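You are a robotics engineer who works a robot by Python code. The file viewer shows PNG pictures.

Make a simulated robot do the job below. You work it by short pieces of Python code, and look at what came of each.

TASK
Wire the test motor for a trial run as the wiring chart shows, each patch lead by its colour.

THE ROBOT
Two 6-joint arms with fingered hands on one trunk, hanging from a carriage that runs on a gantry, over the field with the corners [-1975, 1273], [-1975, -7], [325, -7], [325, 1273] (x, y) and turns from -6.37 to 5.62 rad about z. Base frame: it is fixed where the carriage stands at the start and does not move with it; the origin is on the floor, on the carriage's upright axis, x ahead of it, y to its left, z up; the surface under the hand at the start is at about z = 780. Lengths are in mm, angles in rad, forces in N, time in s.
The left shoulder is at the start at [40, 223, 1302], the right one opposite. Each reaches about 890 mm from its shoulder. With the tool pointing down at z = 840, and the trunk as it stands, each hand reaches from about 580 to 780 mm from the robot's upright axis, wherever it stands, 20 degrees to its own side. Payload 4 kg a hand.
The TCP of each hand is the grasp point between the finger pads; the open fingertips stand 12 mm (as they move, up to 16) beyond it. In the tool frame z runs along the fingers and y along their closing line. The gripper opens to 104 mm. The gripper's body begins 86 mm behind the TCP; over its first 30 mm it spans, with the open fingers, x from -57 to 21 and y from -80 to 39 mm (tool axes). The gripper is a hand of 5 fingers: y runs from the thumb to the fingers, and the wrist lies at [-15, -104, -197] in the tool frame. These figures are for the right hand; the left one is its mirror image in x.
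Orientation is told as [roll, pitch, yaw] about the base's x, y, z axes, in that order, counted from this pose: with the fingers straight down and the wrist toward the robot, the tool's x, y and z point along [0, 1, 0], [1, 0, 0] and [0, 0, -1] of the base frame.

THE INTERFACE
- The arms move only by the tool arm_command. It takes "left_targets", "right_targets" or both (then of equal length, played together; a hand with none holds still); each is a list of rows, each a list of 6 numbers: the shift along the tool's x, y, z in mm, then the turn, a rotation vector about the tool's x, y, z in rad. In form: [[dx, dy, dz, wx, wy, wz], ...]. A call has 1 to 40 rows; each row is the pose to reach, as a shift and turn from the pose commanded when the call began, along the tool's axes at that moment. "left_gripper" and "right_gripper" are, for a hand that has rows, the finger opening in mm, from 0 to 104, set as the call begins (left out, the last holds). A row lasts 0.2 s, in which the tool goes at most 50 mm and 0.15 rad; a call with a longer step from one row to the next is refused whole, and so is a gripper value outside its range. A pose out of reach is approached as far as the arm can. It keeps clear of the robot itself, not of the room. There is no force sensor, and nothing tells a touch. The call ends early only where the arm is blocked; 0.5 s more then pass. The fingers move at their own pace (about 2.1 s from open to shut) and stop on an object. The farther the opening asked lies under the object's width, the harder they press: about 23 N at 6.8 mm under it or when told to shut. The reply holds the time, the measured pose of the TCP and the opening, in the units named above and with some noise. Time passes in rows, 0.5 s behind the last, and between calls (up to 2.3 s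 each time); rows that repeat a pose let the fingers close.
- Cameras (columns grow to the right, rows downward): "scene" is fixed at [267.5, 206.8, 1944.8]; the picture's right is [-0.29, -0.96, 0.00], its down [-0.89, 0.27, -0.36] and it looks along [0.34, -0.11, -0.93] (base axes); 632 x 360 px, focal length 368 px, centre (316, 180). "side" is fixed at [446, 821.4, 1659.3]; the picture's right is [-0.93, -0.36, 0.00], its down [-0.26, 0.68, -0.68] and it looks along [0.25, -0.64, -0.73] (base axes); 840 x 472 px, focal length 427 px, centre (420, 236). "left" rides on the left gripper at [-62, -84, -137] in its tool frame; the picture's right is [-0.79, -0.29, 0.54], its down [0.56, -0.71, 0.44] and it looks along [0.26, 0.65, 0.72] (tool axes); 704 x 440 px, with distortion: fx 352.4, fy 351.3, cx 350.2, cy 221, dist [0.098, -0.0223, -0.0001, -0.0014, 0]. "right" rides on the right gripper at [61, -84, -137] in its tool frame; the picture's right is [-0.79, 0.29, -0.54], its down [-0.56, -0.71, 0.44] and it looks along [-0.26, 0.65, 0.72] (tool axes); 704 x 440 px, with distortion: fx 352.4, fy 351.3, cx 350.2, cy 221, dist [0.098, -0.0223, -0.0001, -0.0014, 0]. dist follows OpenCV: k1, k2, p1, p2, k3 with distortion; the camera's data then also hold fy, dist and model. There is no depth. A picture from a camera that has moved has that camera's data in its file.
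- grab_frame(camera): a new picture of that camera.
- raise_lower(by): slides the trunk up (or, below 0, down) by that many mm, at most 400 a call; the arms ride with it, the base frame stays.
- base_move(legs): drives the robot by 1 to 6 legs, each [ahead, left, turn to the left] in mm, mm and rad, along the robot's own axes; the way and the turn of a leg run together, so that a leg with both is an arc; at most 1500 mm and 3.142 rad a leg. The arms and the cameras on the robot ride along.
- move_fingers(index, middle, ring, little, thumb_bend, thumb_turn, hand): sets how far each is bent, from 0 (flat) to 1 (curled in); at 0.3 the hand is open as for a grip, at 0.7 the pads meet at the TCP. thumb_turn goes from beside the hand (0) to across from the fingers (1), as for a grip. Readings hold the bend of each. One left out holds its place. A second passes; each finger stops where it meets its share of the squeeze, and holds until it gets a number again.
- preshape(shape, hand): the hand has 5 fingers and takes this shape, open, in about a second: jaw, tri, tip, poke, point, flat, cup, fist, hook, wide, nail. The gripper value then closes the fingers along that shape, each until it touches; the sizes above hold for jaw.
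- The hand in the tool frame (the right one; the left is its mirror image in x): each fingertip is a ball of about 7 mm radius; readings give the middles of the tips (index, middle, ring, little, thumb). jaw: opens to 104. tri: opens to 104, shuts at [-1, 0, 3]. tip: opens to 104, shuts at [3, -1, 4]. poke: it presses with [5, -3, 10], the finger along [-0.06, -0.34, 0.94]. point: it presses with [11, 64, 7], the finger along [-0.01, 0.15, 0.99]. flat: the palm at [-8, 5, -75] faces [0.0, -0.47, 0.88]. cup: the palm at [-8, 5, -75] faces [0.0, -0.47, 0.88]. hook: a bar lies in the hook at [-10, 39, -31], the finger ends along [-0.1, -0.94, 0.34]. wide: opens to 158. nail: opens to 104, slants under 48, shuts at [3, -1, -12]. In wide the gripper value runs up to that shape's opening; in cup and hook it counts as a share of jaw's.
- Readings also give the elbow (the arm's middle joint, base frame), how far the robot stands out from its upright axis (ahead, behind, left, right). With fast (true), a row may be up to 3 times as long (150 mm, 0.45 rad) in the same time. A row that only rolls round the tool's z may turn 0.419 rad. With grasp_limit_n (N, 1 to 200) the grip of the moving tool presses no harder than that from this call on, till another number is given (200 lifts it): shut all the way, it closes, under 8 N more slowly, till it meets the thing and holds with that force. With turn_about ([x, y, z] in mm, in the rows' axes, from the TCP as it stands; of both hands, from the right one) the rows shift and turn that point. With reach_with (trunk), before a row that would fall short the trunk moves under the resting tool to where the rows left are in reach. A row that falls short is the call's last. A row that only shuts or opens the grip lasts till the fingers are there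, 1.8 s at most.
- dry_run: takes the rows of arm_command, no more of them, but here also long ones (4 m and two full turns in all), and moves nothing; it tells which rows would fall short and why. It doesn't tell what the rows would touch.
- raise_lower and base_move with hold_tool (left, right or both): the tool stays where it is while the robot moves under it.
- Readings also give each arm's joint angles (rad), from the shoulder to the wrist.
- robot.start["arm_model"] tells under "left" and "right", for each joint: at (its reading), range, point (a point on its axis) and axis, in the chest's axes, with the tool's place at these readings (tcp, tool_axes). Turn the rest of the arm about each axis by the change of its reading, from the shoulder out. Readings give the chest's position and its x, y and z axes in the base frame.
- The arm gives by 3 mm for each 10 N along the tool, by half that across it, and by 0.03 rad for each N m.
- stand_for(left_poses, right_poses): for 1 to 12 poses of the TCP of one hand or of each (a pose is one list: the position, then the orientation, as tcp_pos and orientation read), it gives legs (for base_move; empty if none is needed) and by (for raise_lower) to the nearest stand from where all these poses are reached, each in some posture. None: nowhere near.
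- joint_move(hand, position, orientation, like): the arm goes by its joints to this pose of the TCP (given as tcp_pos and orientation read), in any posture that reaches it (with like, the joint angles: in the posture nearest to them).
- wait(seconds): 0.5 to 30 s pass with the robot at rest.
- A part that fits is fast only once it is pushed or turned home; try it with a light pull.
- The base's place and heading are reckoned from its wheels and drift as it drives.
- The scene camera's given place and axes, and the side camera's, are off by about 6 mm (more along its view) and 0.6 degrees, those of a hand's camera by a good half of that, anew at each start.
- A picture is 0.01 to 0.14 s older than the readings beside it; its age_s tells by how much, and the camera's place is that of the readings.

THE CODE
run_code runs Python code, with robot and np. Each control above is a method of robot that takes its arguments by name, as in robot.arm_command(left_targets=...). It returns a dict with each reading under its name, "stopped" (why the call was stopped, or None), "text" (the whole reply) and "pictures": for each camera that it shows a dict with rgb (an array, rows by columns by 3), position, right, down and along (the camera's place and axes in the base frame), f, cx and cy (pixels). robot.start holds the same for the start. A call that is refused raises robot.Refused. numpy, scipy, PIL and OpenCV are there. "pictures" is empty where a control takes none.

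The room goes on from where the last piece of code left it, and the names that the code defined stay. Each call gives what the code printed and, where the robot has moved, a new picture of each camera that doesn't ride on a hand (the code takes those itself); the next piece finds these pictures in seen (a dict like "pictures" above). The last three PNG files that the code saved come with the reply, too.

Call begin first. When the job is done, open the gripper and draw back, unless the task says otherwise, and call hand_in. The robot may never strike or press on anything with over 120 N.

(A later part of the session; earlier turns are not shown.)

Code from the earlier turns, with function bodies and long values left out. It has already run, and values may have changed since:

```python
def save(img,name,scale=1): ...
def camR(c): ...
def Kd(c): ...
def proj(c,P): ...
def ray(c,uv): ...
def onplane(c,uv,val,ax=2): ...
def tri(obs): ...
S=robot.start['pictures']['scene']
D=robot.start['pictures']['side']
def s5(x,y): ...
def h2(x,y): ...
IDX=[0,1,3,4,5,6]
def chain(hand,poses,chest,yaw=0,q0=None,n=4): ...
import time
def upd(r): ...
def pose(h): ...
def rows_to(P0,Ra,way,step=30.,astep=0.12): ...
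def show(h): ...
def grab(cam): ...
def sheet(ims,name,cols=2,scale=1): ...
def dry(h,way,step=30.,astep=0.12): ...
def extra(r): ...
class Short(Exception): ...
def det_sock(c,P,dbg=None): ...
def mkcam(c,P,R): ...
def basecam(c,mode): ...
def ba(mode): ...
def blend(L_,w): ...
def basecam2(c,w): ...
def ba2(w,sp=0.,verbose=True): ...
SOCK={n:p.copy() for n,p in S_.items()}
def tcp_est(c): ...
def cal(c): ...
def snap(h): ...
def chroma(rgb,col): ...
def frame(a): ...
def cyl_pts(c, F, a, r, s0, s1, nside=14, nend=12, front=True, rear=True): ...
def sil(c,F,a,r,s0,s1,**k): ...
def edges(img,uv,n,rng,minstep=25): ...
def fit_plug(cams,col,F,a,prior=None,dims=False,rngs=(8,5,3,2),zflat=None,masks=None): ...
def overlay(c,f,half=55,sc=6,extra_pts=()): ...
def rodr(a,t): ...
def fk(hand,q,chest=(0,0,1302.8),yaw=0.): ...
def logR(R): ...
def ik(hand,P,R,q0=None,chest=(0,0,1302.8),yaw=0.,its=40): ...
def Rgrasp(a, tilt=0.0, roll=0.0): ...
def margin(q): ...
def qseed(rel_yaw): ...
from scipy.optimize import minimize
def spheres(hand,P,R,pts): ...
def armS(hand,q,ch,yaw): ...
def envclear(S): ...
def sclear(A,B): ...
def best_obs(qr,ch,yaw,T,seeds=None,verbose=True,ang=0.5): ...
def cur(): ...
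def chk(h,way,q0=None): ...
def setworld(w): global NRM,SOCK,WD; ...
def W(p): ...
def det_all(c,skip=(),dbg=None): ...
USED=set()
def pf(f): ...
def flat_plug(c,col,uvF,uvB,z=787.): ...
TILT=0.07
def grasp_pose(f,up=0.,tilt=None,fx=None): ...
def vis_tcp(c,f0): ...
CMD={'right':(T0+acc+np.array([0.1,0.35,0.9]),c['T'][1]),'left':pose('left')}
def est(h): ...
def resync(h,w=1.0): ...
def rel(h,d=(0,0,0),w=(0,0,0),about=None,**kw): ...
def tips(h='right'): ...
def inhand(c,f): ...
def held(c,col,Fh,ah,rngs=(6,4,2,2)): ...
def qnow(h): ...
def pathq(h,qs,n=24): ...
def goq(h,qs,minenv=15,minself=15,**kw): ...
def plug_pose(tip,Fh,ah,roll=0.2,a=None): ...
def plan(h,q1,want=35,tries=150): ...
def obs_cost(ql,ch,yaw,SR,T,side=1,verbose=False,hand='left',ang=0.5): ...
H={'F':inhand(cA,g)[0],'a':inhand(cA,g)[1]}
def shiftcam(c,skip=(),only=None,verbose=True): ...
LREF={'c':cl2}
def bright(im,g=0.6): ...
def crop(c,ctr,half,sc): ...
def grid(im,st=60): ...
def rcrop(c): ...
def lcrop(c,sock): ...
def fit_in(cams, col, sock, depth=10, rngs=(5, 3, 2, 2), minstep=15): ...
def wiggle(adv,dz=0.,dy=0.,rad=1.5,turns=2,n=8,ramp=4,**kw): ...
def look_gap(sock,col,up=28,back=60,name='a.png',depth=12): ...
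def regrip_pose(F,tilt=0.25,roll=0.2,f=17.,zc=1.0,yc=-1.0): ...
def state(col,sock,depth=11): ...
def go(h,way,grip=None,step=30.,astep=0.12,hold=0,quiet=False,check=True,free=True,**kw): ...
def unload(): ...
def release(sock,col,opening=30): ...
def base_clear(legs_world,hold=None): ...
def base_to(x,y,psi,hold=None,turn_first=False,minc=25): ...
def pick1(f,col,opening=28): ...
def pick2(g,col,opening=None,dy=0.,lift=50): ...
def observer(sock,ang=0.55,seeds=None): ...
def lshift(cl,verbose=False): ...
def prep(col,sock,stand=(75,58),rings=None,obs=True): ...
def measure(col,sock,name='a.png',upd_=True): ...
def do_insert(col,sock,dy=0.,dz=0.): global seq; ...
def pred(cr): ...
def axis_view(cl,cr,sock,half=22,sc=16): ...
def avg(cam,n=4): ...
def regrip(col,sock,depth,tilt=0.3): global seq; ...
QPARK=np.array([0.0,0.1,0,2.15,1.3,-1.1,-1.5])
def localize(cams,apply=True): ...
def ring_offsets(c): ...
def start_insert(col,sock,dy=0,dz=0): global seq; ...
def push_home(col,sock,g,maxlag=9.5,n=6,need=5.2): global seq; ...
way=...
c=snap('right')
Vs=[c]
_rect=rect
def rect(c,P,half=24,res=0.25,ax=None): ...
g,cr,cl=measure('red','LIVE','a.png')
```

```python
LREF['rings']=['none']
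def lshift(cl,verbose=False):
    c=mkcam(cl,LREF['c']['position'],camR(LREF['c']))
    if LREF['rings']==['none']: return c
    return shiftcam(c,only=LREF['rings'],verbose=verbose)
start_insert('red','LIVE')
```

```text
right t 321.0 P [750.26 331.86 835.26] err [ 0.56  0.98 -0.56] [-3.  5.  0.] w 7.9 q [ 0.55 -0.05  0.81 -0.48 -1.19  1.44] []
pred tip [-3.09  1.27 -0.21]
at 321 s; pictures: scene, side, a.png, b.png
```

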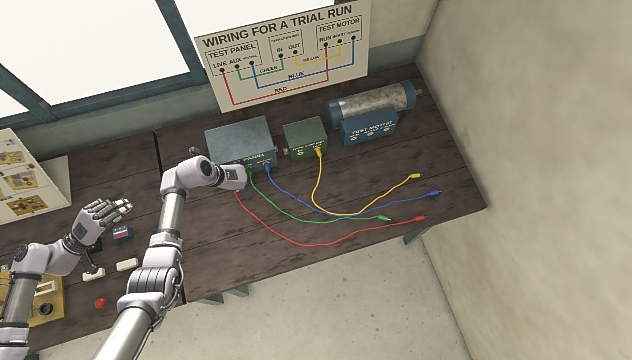

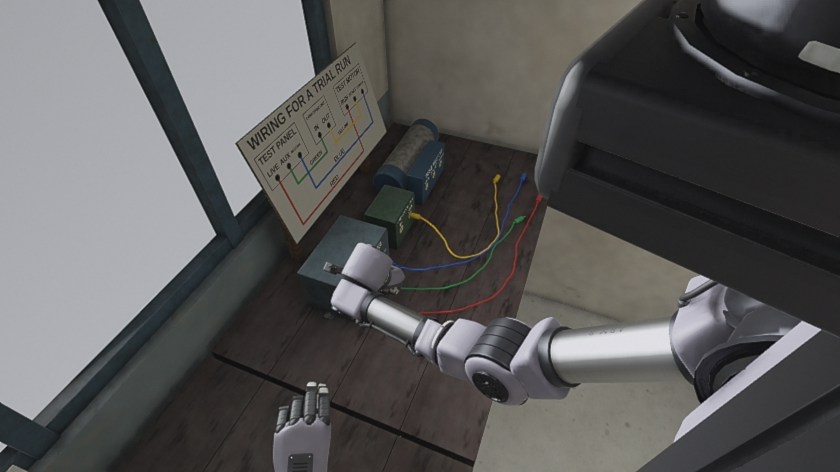

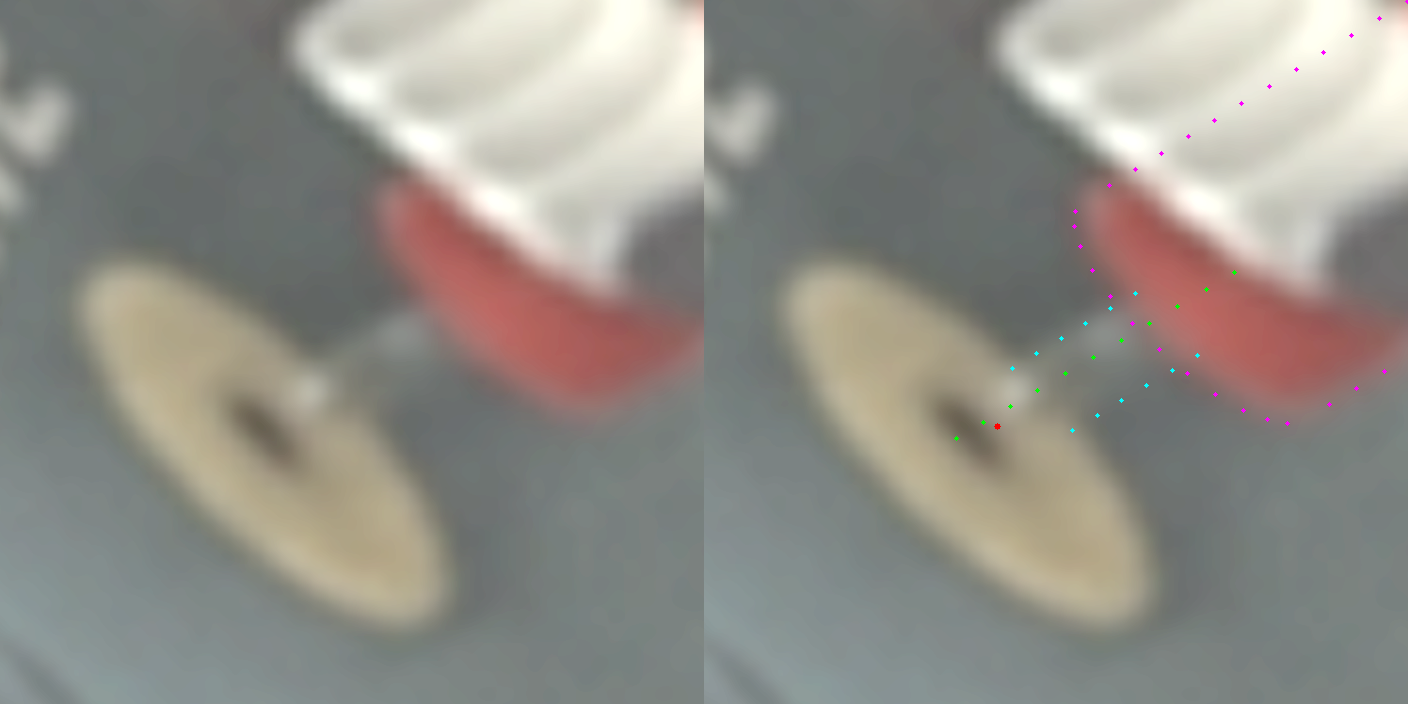

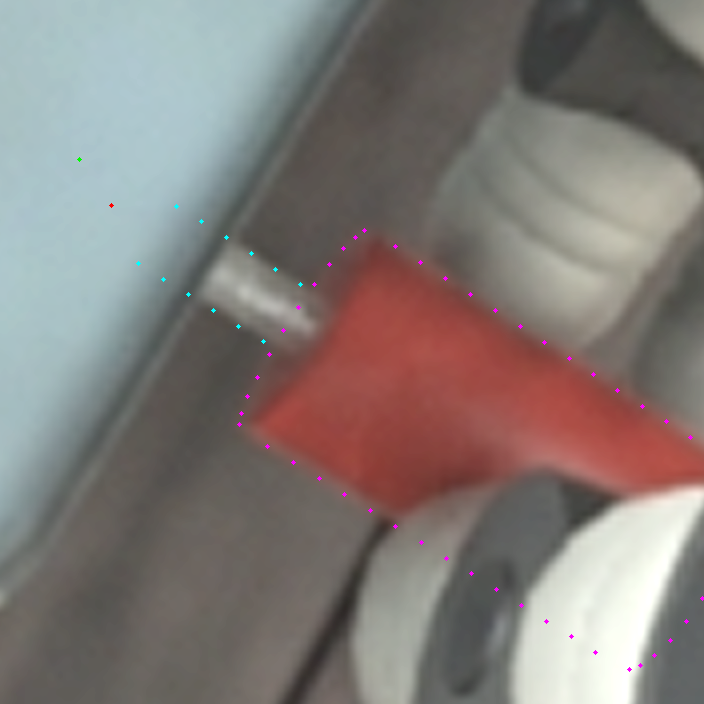

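```python
g=do_insert('red','LIVE',dy=-0.7,dz=0.)
```

```text
right t 322.9 P [758.07 329.98 836.64] err [-1.62 -0.2  -0.18] [ 5.  4. -1.] w 8.3 q [ 0.59 -0.05  0.75 -0.48 -1.17  1.45] []
  depth 4.53 a [0.999, 0.009, -0.039] n [13, 35] med 0.22
(array([15.87, -0.54,  8.36]), array([0.99, 0.05, 0.12]))
right t 325.0 P [761.22 330.34 837.78] err [-3.48  0.16 -0.03] [ 2.  1. -2.] w 8.6 q [ 0.61 -0.05  0.72 -0.48 -1.16  1.46] []
  depth 8.37 a [0.998, 0.02, -0.065] n [9, 37] med 0.24
(array([16.28, -0.36,  9.68]), array([0.99, 0.05, 0.15]))
w 8.6 tips [[6.8, 11.5, 3.4], [-10.4, 11.0, 4.0], [0.8, -12.8, 2.9]]
at 325 s; pictures: scene, side, b.png
```

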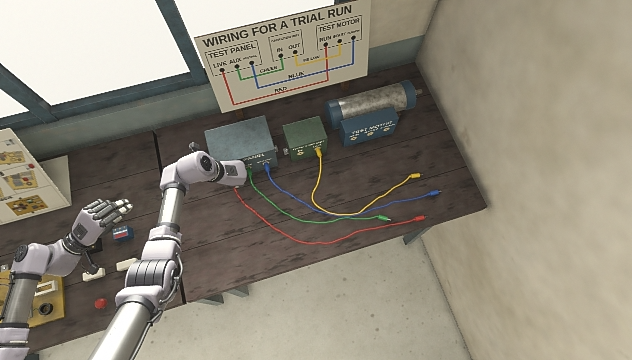

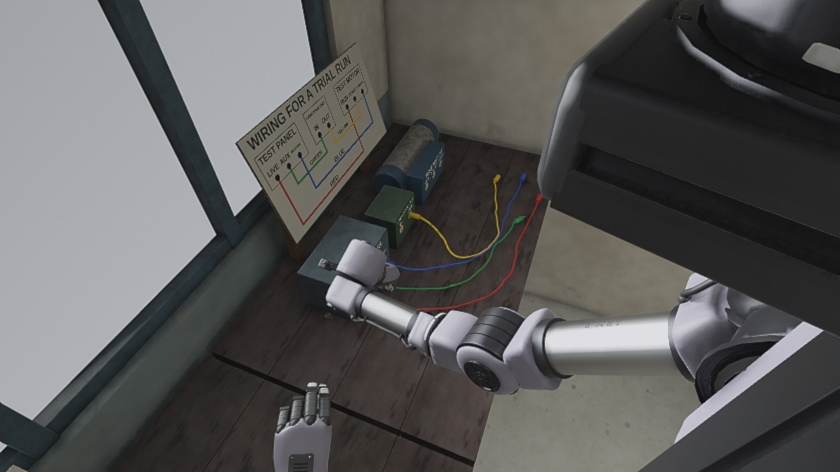

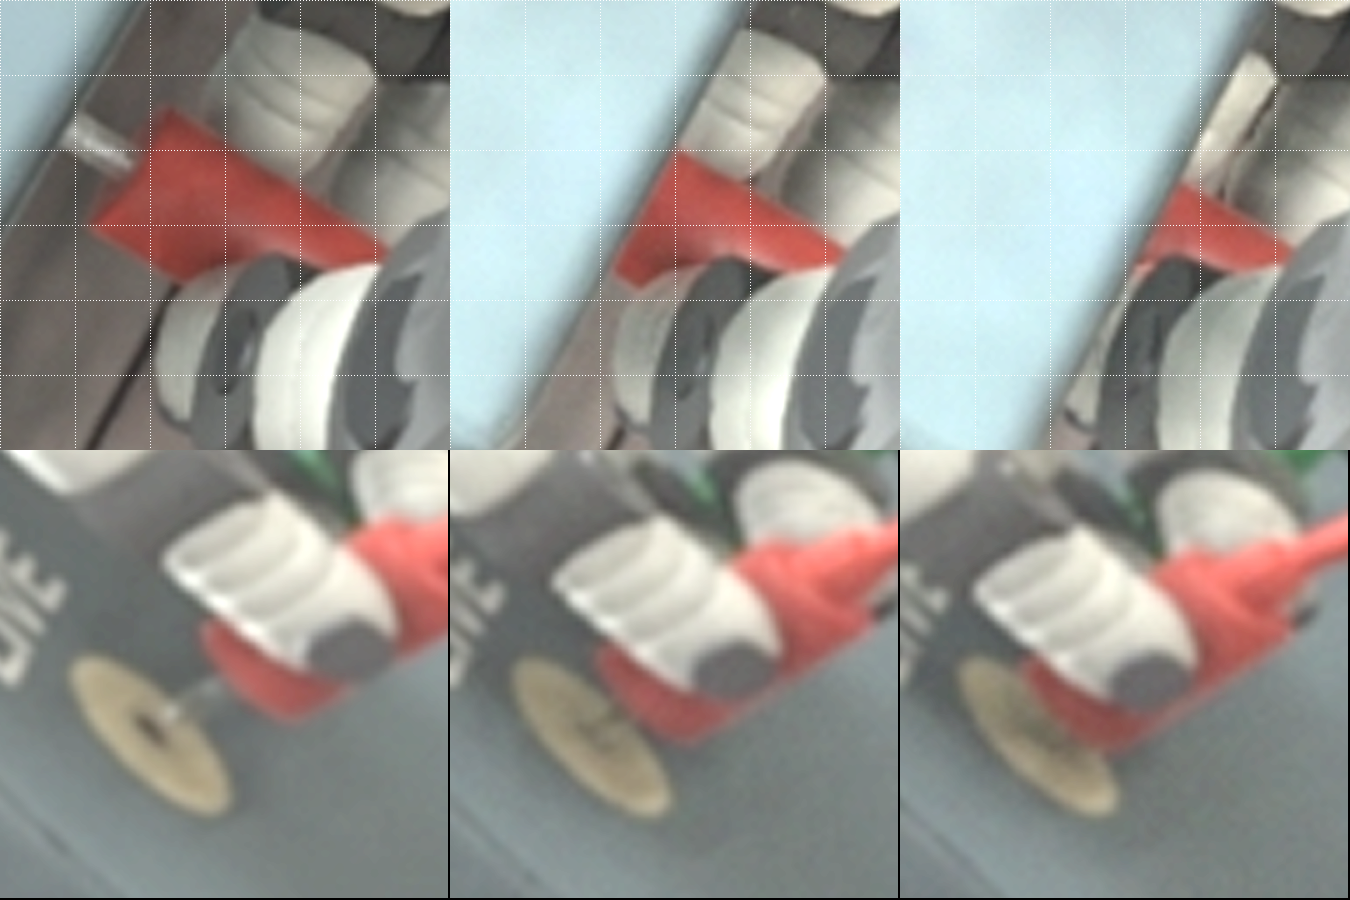

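```python
rel('right',NRM*1.5+np.array([0,0,-1.2]),step=1,hold=1,free=False)
g=regrip('red','LIVE',9.2)
assert 7<g['depth']<12 and g['a'][0]>0.99
g=push_home('red','LIVE',g)
```

```text
right t 325.7 P [762.76 329.58 835.41] err [-3.44 -0.6  -1.21] [ 2.  3. -1.] w 8.7 q [ 0.62 -0.05  0.7  -0.48 -1.15  1.46] []
right t 326.4 P [762.27 330.   834.98] err [-0.76  0.38 -0.52] [ 3. -1. -0.] w 8.7 q [ 0.61 -0.05  0.72 -0.48 -1.15  1.46] []
right t 328.2 P [763.56 329.77 835.94] err [0.53 0.14 0.44] [ 2. -3. -2.] w 30.2 q [ 0.61 -0.05  0.71 -0.48 -1.15  1.47] []
right t 329.5 P [756.98 331.63 853.76] err [-0.48 -0.17 -0.39] [ 1. -1. -0.] w 30.2 q [ 0.43 -0.04  1.04 -0.46 -1.13  1.56] []
  depth 8.21 a [0.999, 0.048, 0.023] n [48, 48] med 0.26
right t 330.7 P [761.52 332.76 832.76] err [1.06 0.96 0.6 ] [ 1. -0.  0.] w 30.2 q [ 0.46 -0.04  0.92 -0.48 -1.05  1.6 ] []
  depth 8.58 a [1.0, -0.019, 0.012] n [48, 21] med 0.39
(array([15.25,  0.24,  8.53]), array([0.96, 0.02, 0.28]))
right t 333.7 P [761.29 332.63 832.6 ] err [0.52 0.5  0.26] [1. 1. 2.] w 6.8 q [ 0.46 -0.04  0.92 -0.47 -1.05  1.6 ] []
w 6.8 tips [[6.1, 10.6, 3.1], [-10.4, 10.8, 3.5], [-1.1, -10.8, 2.9]]
  depth 8.22 a [0.999, -0.032, 0.008] n [30, 27] med 0.38
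right t 335.0 P [761.89 331.1  832.57] err [-1.89 -1.03 -1.03] [2. 1. 2.] w 6.4 q [ 0.46 -0.04  0.92 -0.47 -1.05  1.6 ] []
  depth 8.41 a [0.999, 0.033, 0.003] n [31, 28] med 0.24
  lag 1.9 adv 0.5
right t 336.3 P [762.49 331.37 833.  ] err [-4.28 -0.76 -1.77] [1. 5. 1.] w 6.5 q [ 0.47 -0.04  0.9  -0.47 -1.05  1.6 ] []
  depth 8.55 a [1.0, 0.005, -0.011] n [30, 27] med 0.52
  lag 4.3 adv 0.8
right t 337.7 P [764.23 330.72 833.89] err [-5.54 -1.42 -1.76] [1. 6. 2.] w 6.5 q [ 0.48 -0.04  0.89 -0.47 -1.05  1.6 ] []
  depth 9.49 a [0.999, 0.029, -0.024] n [31, 22] med 0.35
  lag 5.5 adv 2.0
right t 339.0 P [764.02 332.36 833.62] err [-8.75  0.23 -2.64] [1. 9. 2.] w 6.7 q [ 0.48 -0.04  0.89 -0.48 -1.05  1.61] []
  depth 10.03 a [0.999, -0.024, -0.046] n [29, 14] med 0.27
  lag 8.8 adv 2.6
right t 340.3 P [768.08 331.83 834.06] err [-7.69 -0.3  -2.61] [ 2. 11.  2.] w 6.7 q [ 0.5  -0.04  0.86 -0.48 -1.04  1.61] []
  depth 11.19 a [0.997, -0.039, -0.072] n [27, 15] med 0.21
  lag 7.7 adv 6.8
w 6.7 tips [[6.3, 10.9, 3.6], [-9.9, 9.8, 4.8], [-0.4, -12.7, 2.8]]
at 340 s; pictures: scene, side, b.png, c.png
```

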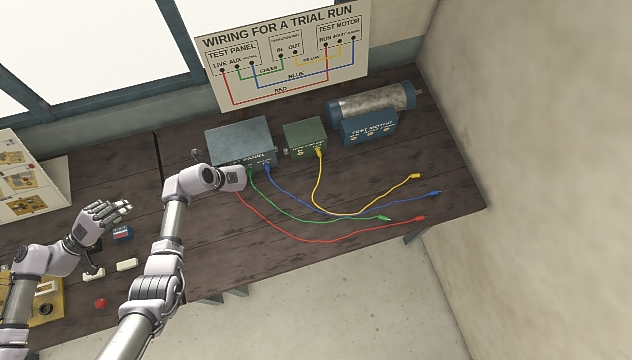

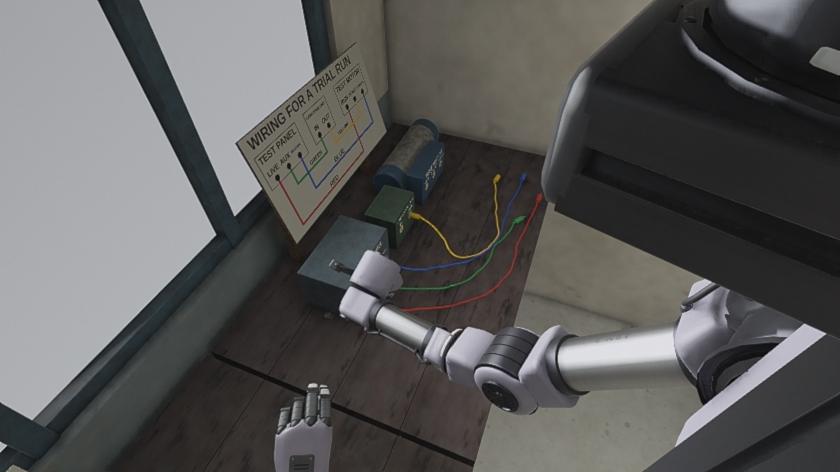

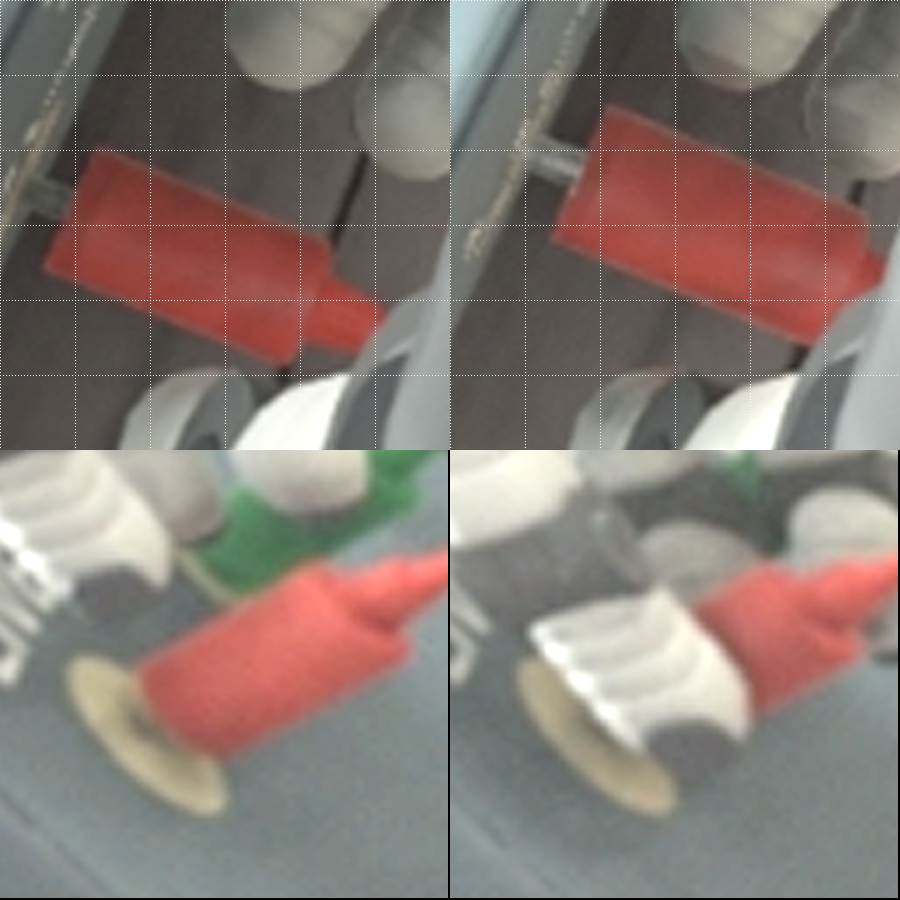

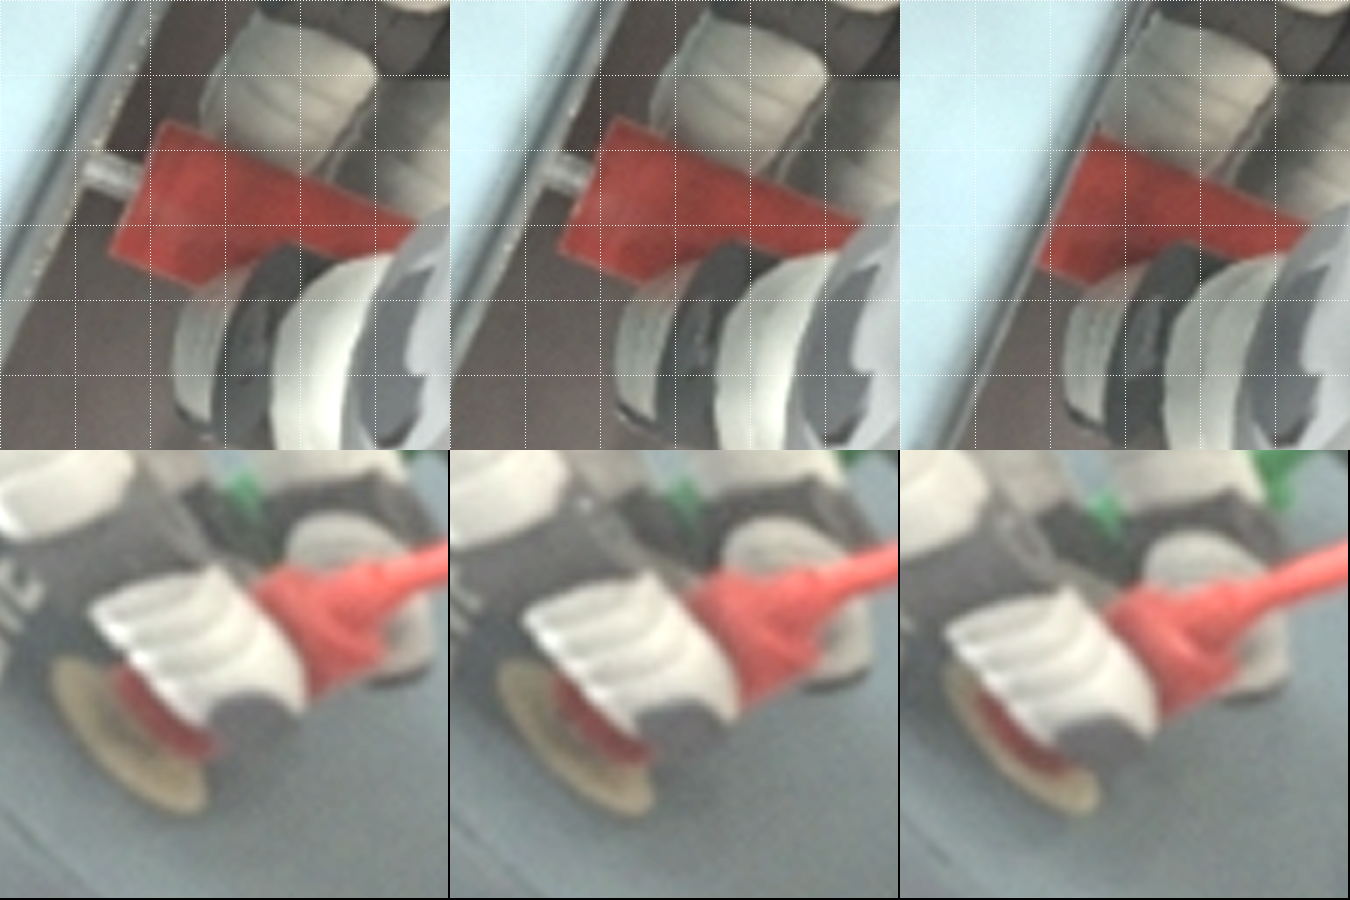

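```python
g2=release('LIVE','red'); USED.add('LIVE')
qs=plan('left',QPARK,tries=60); goq('left',qs)
go('right',[((660,340,930),Rgrasp(NRM,TILT,0.2))],step=20)
sc=grab('scene'); save(sc['rgb'][130:260,290:500],'b.png',6)
for n,uv in dict(y=(414,176),b=(434,193),g=(383,217),r=(419,218)).items(): print(n,onplane(sc,uv,787)-[4.5,13.5,0])
P2=dict(y=((600,-255,791),(0.05,-1,0)),b=((535,-285,791),(-0.2,-1,0)),g=((500,-105,791),(-0.5,-0.85,0)),r=((466,-217,791),(-0.1,-1,0)))
def margin(q): return min((q[1]+0.22)*3,q[3]-0.3,2.4-q[3],1.98-abs(q[5]),abs(q[5])-0.3,2.8-abs(q[4]),2.95-abs(q[6]))
res_={k:[] for k in P2}
t0=time.time()
for psi in (-0.2,-0.4,-0.6,-0.8,-1.0):
  for bx in (240,320):
    for by in range(0,600,75):
      for cz in (1300,1390,1460):
        for k,(P,a) in P2.items():
            q,e,pts=ik('right',np.array(P,float),Rgrasp(a,0.07),np.array([0.5,0,0,0.9,-0.4,-1.7,2.5]),(bx,by,cz),psi,15)
            if e<1: res_[k].append((round(margin(q),2),psi,bx,by,cz,q[IDX].round(2).tolist()))
for k in res_:
    res_[k].sort(key=lambda o:-o[0]); print(k); [print('  ',o) for o in res_[k][:6]]
print(time.time()-t0)
```

```text
right t 341.4 P [767.95 331.85 834.32] err [-0.75 -0.    0.05] [-0.  1.  3.] w 6.7 q [ 0.48 -0.04  0.89 -0.48 -1.04  1.61] []
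right t 343.2 P [768.97 331.22 834.41] err [ 0.28 -0.63  0.14] [-1. -1.  0.] w 30.8 q [ 0.48 -0.04  0.88 -0.48 -1.04  1.61] []
right t 344.4 P [758.75 328.96 863.58] err [-0.08 -2.57  1.25] [-1.  0. -0.] w 30.4 q [ 0.43 -0.04  1.06 -0.45 -1.16  1.54] []
right t 345.5 P [730.9  328.63 862.88] err [ 1.67 -0.77  1.62] [-1. -1. -2.] w 30.4 q [ 0.49 -0.04  1.01 -0.47 -1.34  1.42] []
cam [ -2.18  49.48 191.08]
  depth 14.57 a [1.0, 0.002, -0.005] n [48, 48] med 0.19
F [784.78 333.26 829.24] a [1.0, -0.007, -0.007] n [48, 45] med 0.18 rb 7.0
front-socket [ 0.56 -0.14 -0.03]
path clear env 30 self 113 8
left t 348.3 P [ 753.68  730.24 1100.37] err [-1.8   2.64  1.75] [-2.  4. -3.] w 8.0 q [ 0.    0.11  2.16  1.31 -1.1  -1.49] []
right t 349.7 P [656.73 340.67 931.11] err [-3.27  0.67  1.11] [-1. -3. -3.] w 30.3 q [ 0.27 -0.04  1.56 -0.45 -1.64  1.26] []
y [ 606.62 -258.43  787.  ]
b [ 530.75 -298.64  787.  ]
g [ 503.2  -107.37  787.  ]
r [ 465.96 -217.7   787.  ]
y
   (np.float64(0.2), -0.2, 320, 300, 1390, [0.45, 0.26, 0.74, -0.08, -1.78, 2.74])
   (np.float64(0.18), -0.4, 320, 225, 1390, [0.53, -0.03, 0.67, -0.34, -1.77, 2.77])
   (np.float64(0.11), -0.4, 320, 150, 1390, [0.4, -0.16, 0.86, -0.42, -1.87, 2.82])
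   (np.float64(0.08), -0.2, 320, 225, 1460, [0.49, 0.12, 0.47, -0.15, -1.56, 2.87])
   (np.float64(0.08), -0.4, 240, 225, 1300, [0.77, -0.08, 0.55, -0.36, -1.9, 2.78])
   (np.float64(0.07), -0.6, 320, 300, 1300, [0.85, -0.1, 0.37, -0.45, -1.76, 2.65])
b
   (np.float64(0.16), -0.4, 320, 375, 1300, [0.77, 0.31, 0.47, -0.12, -1.82, 2.68])
   (np.float64(0.07), -0.6, 320, 300, 1300, [0.74, 0.02, 0.6, -0.3, -1.91, 2.73])
   (np.float64(0.06), -0.4, 320, 225, 1390, [0.41, 0.09, 0.87, -0.14, -1.9, 2.89])
   (np.float64(0.06), -0.4, 320, 300, 1390, [0.68, 0.19, 0.36, -0.13, -1.65, 2.82])
   (np.float64(0.06), -0.6, 320, 225, 1390, [0.68, -0.08, 0.41, -0.32, -1.7, 2.89])
   (np.float64(0.05), -0.2, 320, 300, 1390, [0.34, 0.39, 0.85, 0.17, -1.85, 2.9])
g
r
   (np.float64(0.26), -0.2, 320, 450, 1390, [0.29, 0.54, 0.75, 0.21, -1.69, 2.69])
   (np.float64(0.2), -0.6, 320, 375, 1390, [0.62, 0.08, 0.5, -0.31, -1.65, 2.66])
   (np.float64(0.19), -0.2, 320, 525, 1300, [0.41, 0.7, 0.71, 0.24, -1.79, 2.55])
   (np.float64(0.19), -0.6, 320, 450, 1300, [0.74, 0.18, 0.55, -0.3, -1.79, 2.52])
   (np.float64(0.16), -0.4, 320, 375, 1390, [0.34, 0.27, 0.9, -0.08, -1.82, 2.7])
   (np.float64(0.15), -0.2, 320, 375, 1460, [0.25, 0.39, 0.69, 0.13, -1.58, 2.8])
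3.273332357406616
at 350 s; pictures: scene, side, a.png, b.png
```

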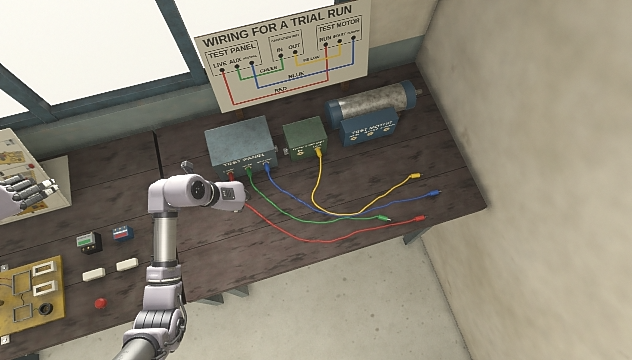

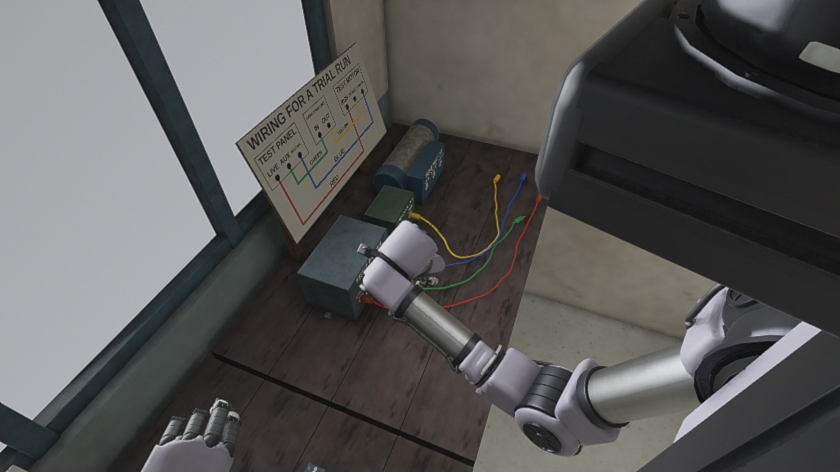

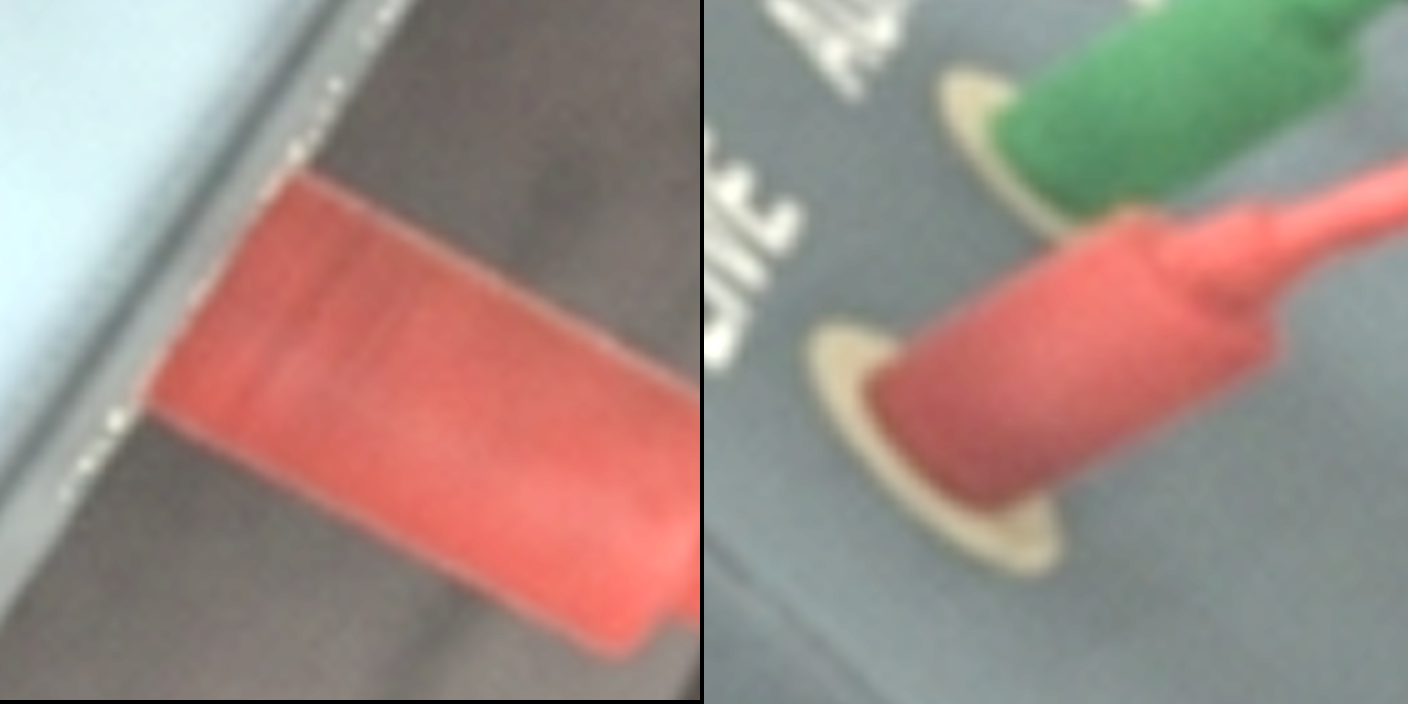

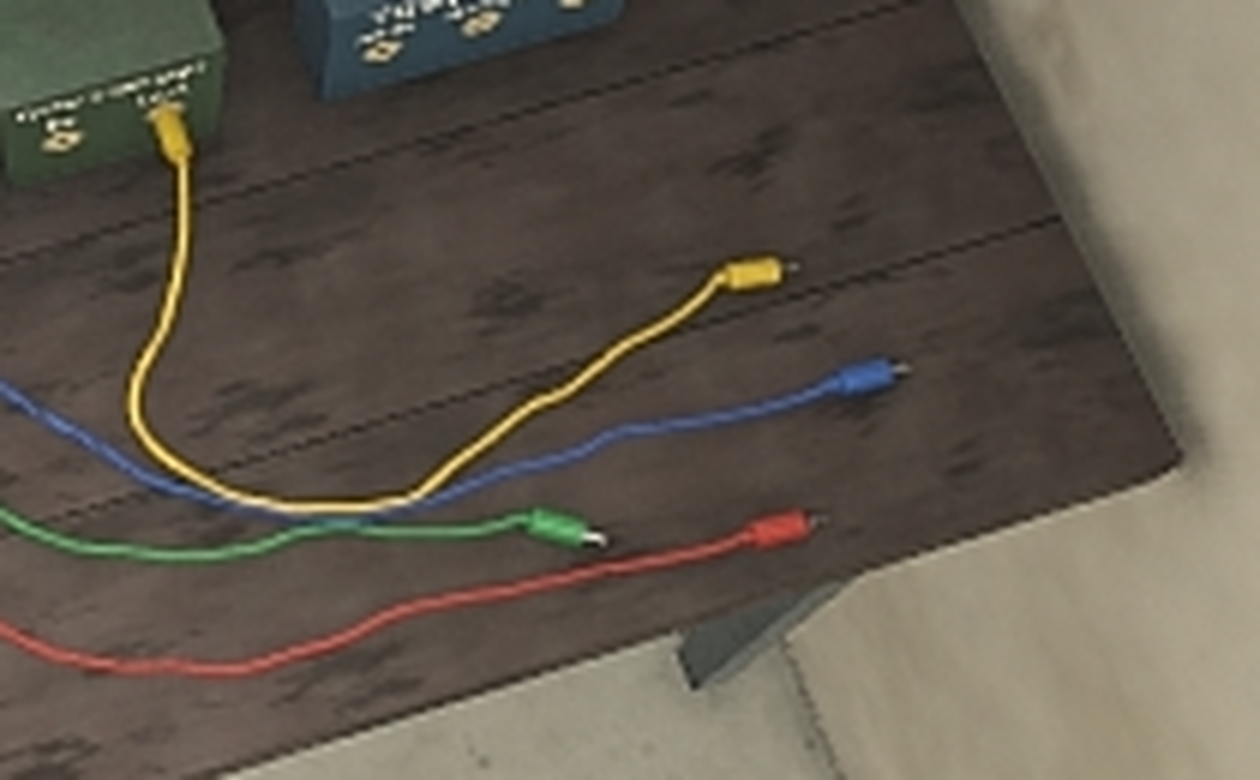

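```python
print('chart BL',tri([(S,(222,113)),(D,(299,244))]),'TL',tri([(S,(194,37)),(D,(236,144))]),'BR',tri([(S,(367,75)),(D,(387,132))]))
def best_stand(P,a,seeds=((320,300,-0.3),(320,450,-0.3),(320,400,-0.7)),czs=(1391,),tilt=0.07,verbose=True):
    out=[]
    for cz in czs:
        for s in seeds:
            st={'q':np.array([0.5,0.2,0,0.7,-0.1,-1.7,2.7])}
            def fun(x):
                c_=(min(x[0]*100,320),x[1]*100,cz); q,e,_=ik('right',np.array(P,float),Rgrasp(a,tilt),st['q'],c_,x[2],25)
                q2,e2,_=ik('right',np.array(P,float)+[0,0,45],Rgrasp(a,tilt),q,c_,x[2],25)
                return -min(margin(q),margin(q2))+e/30+e2/30+max(0,x[0]*100-320)/100
            r=minimize(fun,[s[0]/100,s[1]/100,s[2]],method='Nelder-Mead',options=dict(maxfev=120,initial_simplex=np.array([[s[0]/100,s[1]/100,s[2]]]*4)+np.array([[0,0,0],[-.3,0,0],[0,.5,0],[0,0,-.15]])))
            c_=(min(r.x[0]*100,320),r.x[1]*100,cz); q,e,_=ik('right',np.array(P,float),Rgrasp(a,tilt),st['q'],c_,r.x[2],40)
            out.append((-r.fun,c_,r.x[2],q[IDX]))
            if verbose: print('  ',round(-r.fun,2),np.array(c_).round(),round(r.x[2],2),q[IDX],round(e,1))
    return out
for k,(P,a) in dict(y=((606,-256,791),(-0.2,-1,0)),b=((531,-296,791),(-0.07,-1,0)),g=((503,-106,791),(-0.6,-0.8,0)),r=((466,-216,791),(-0.09,-1,0))).items():
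    print(k); best_stand(P,a,czs=(1330,1391),seeds=((320,350,-0.3),(320,450,-0.7)))
```

```text
chart BL (array([942.55, 310.54, 934.88]), [0.26, 0.35]) TL (array([1022.97,  308.13, 1183.94]), [0.23, 0.31]) BR (array([ 941.86, -175.27,  937.64]), [0.5, 0.54])
y
   -0.03 [ 320.  366. 1330.] -0.23 [ 0.8   0.36  0.28 -0.03 -1.71  2.8 ] 0.1
   -0.16 [ 306.  321. 1330.] -0.35 [ 0.94  0.17  0.1  -0.14 -1.64  2.88] 2.2
   0.03 [ 319.  298. 1391.] -0.23 [ 0.69  0.25  0.33 -0.02 -1.66  2.91] 0.1
   0.03 [ 320.  314. 1391.] -0.18 [ 0.67  0.31  0.33  0.03 -1.65  2.9 ] 0.1
b
   0.06 [ 320.  378. 1330.] -0.35 [ 0.74  0.36  0.37 -0.13 -1.66  2.59] 0.1
   0.05 [ 302.  320. 1330.] -0.5 [ 0.81  0.13  0.35 -0.28 -1.7   2.66] 0.0
   0.12 [ 320.  352. 1391.] -0.21 [ 0.55  0.43  0.43  0.03 -1.59  2.67] 0.1
   0.12 [ 320.  341. 1391.] -0.26 [ 0.58  0.38  0.42 -0.03 -1.6   2.68] 0.0
g
   -1.44 [ 319.  475. 1330.] -0.66 [ 0.95  0.05  0.14 -0.07 -1.73  3.  ] 23.9
   -1.48 [ 320.  471. 1330.] -0.68 [ 0.96  0.02  0.13 -0.08 -1.73  3.  ] 25.4
   -1.85 [ 320.  528. 1391.] -0.21 [ 0.76  0.5   0.03  0.27 -1.53  3.  ] 11.1
   -1.1 [ 320.  556. 1391.] -0.19 [ 0.41  0.57  0.64  0.47 -1.79  3.  ] 39.5
r
   0.1 [ 320.  478. 1330.] -0.46 [ 0.73  0.34  0.4  -0.18 -1.65  2.53] 0.0
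   0.1 [ 320.  360. 1330.] -0.87 [ 0.77 -0.17  0.4  -0.53 -1.7   2.62] 0.0
   0.14 [ 320.  430. 1391.] -0.43 [ 0.6   0.3   0.44 -0.14 -1.59  2.63] 0.1
   0.15 [ 316.  314. 1391.] -0.79 [ 0.64 -0.16  0.45 -0.51 -1.64  2.71] 0.0
at 350 s; pictures: none, as the robot has not moved
```

```python
go('right',[((600,340,940),Rgrasp(NRM,TILT,0.1))],step=20)
base_to(318,285,-0.25)
way=[((640,-200,900),Rgrasp((0.7,-0.7,0),TILT,0.1)),((600,-225,860),Rgrasp((0.1,-1,0),TILT,0.0))]
o=chk('right',way); go('right',way,step=20,astep=0.1,hold=1); c=snap('right'); save(c['rgb'],'a.png',2)
```

```text
right t 350.9 P [600.47 340.11 940.31] err [0.47 0.11 0.31] [-2.  1. -2.] w 30.3 q [ 0.11 -0.05  1.76 -0.56 -1.63  1.22] []
base clearance {'left': np.float64(32.07803349836463), 'right': np.float64(101.23956119540424)}
base (array([ 316.7,  283.7, 1391.6]), np.float64(-0.25361314741810354)) []
  q [ 0.23  0.06  1.48 -0.47 -1.9   2.  ] e 0.0 elb [ 398.   12. 1064.] wr [ 679. -120. 1105.] env 105.0 (np.int64(0), np.int64(7))
  q [ 0.36  0.15  1.15 -0.2  -2.01  2.67] e 19.3 elb [ 428.  -30. 1083.] wr [ 701. -186. 1056.] env 61.0 (np.int64(0), np.int64(7))
Traceback (most recent call last):
  File "code74", line 5, in <module>
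    o=chk('right',way); go('right',way,step=20,astep=0.1,hold=1); c=snap('right'); save(c['rgb'],'a.png',2)
                        ~~^^^^^^^^^^^^^^^^^^^^^^^^^^^^^^^^^^^^^^
  File "code43", line 8, in go
    if 'every row is in reach' not in d['text']: raise Short(d['text'].split('\n')[0])
                                                 ^^^^^^^^^^^^^^^^^^^^^^^^^^^^^^^^^^^^^
Short: right hand would fall short: row 14, 15, 16, 17 (row 14: joint 5 at its end (1 is at the shoulder); short by 9.0 mm and 0.105 rad; the last pose is in reach with the trunk moved by 50.0 mm; with reach_with the robot looks for a place from which the rows are in reach)
at 354 s; pictures: scene, side
```

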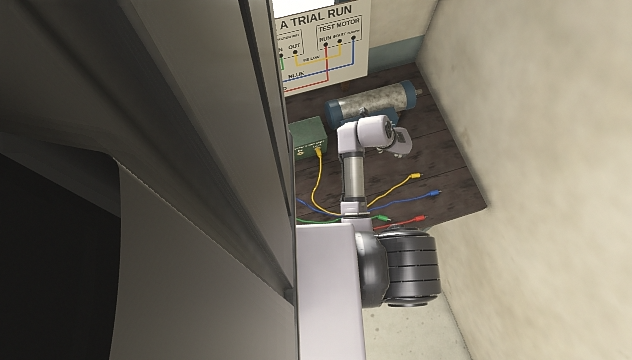

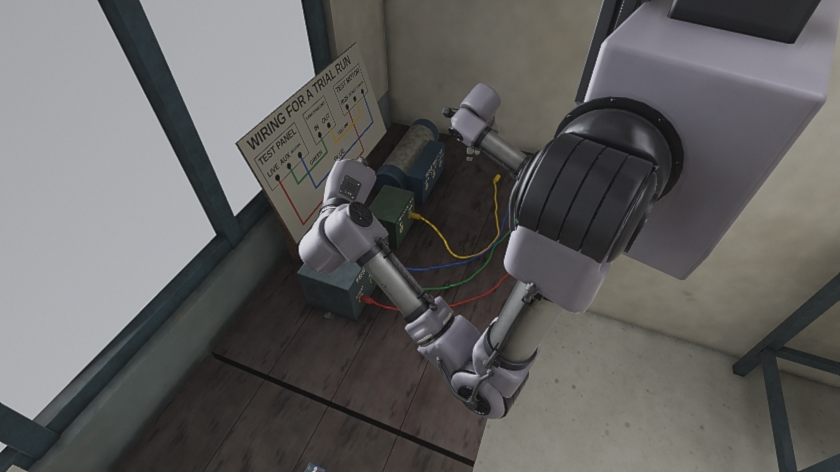

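```python
way=[((630,-200,900),Rgrasp((0.7,-0.7,0),TILT,0.2)),((598,-228,848),Rgrasp((0.1,-1,0),TILT,0.15))]
o=chk('right',way+[((606,-256,826),Rgrasp((-0.15,-1,0),TILT,0.)),((606,-256,791),Rgrasp((-0.15,-1,0),TILT,0.))]); go('right',way,step=20,astep=0.1,hold=1); c=snap('right'); save(c['rgb'],'a.png',2)
```

```text
q [ 0.17  0.11  1.58 -0.33 -1.91  2.02] e 0.0 elb [ 375.   -1. 1060.] wr [ 655. -135. 1113.] env 104.0 (np.int64(0), np.int64(7))
  q [ 0.26  0.2   1.3  -0.08 -1.99  2.71] e 0.0 elb [ 394.  -36. 1073.] wr [ 669. -192. 1057.] env 53.0 (np.int64(0), np.int64(7))
  q [ 0.53  0.22  0.76 -0.04 -1.92  2.89] e 0.1 elb [ 471.  -63. 1118.] wr [ 714. -243. 1022.] env 32.0 (np.int64(0), np.int64(7))
  q [ 0.64  0.2   0.44 -0.06 -1.71  2.9 ] e 0.1 elb [ 501.  -65. 1140.] wr [ 714. -243.  987.] env -3.0 (np.int64(0), np.int64(7))
right t 358.7 P [ 599.81 -227.84  848.42] err [1.81 0.16 0.42] [-2. -1.  0.] w 30.3 q [ 0.26  0.19  1.3  -0.08 -1.99  2.71] []
at 359 s; pictures: scene, side, a.png
```

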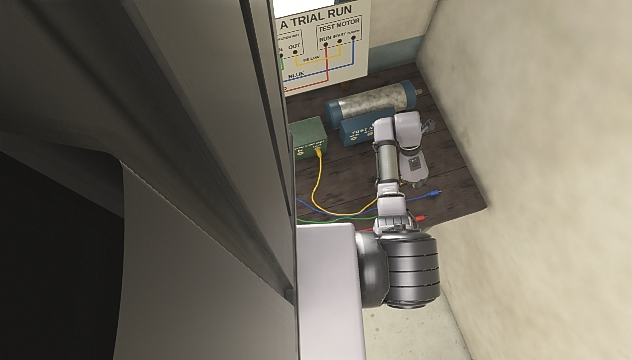

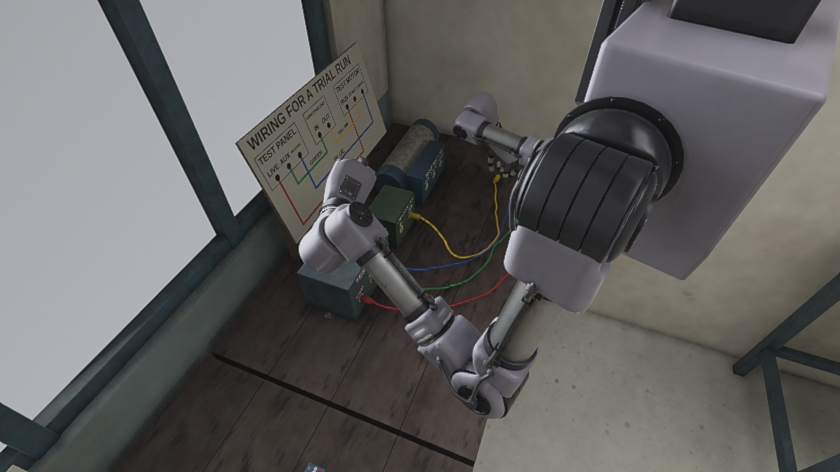

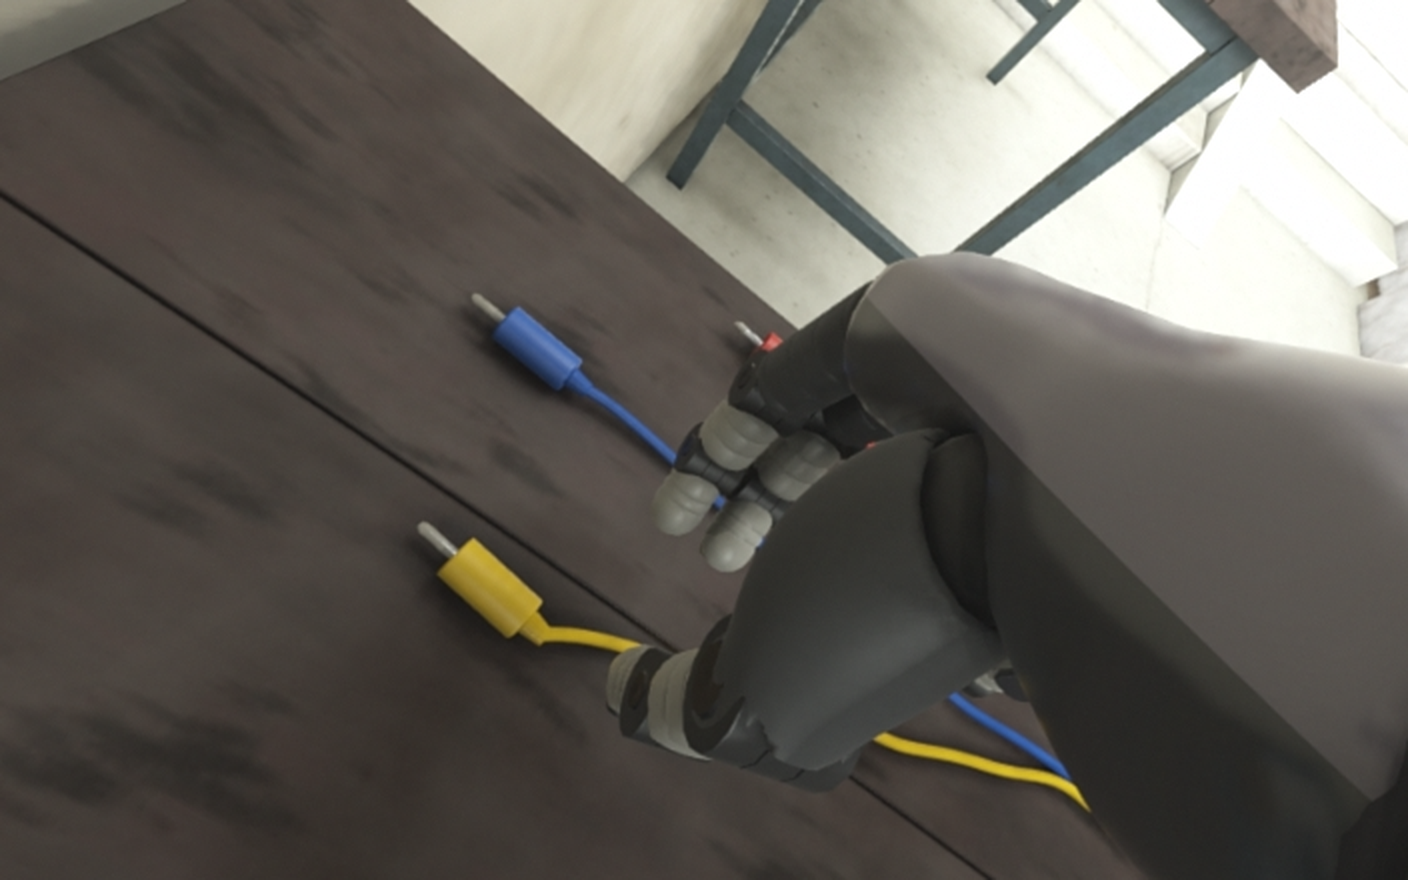

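```python
f=flat_plug(c,'yellow',(456/2,556/2),(526/2,618/2)); pf(f)
fb=flat_plug(c,'blue',(507/2,322/2),(570/2,375/2)); pf(fb)
o=chk('right',[grasp_pose(f,35),grasp_pose(f,9),grasp_pose(f,-1.3)])
P0,Ra=CMD['right']; print(robot.dry_run(right_targets=rows_to(P0,Ra,[grasp_pose(f,35),grasp_pose(f,-1.3)],10,0.1))['text'])
```

```text
F [ 606.86 -275.92  786.99] a [-0.14, -0.99, 0.001] n [48] med 0.16 rb 7.0
F [ 531.78 -311.42  786.99] a [-0.057, -0.998, 0.0] n [48] med 0.2 rb 7.0
  q [ 0.55  0.22  0.72 -0.04 -1.9   2.88] e 0.1 elb [ 477.  -65. 1122.] wr [ 717. -246. 1022.] env 33.0 (np.int64(0), np.int64(7))
  q [ 0.63  0.21  0.5  -0.06 -1.75  2.89] e 0.0 elb [ 498.  -66. 1137.] wr [ 717. -246.  996.] env 7.0 (np.int64(0), np.int64(7))
  q [ 0.7   0.2   0.34 -0.08 -1.65  2.89] e 0.0 elb [ 514.  -69. 1152.] wr [ 717. -246.  986.] env -4.0 (np.int64(0), np.int64(7))
every row is in reach
right fingertips at the last pose, as now bent (base frame): [[586.0, -264.0, 786.0], [589.0, -247.0, 785.0], [620.0, -231.0, 844.0], [626.0, -215.0, 849.0], [632.0, -263.0, 787.0]]
at 359 s; pictures: scene, side
```

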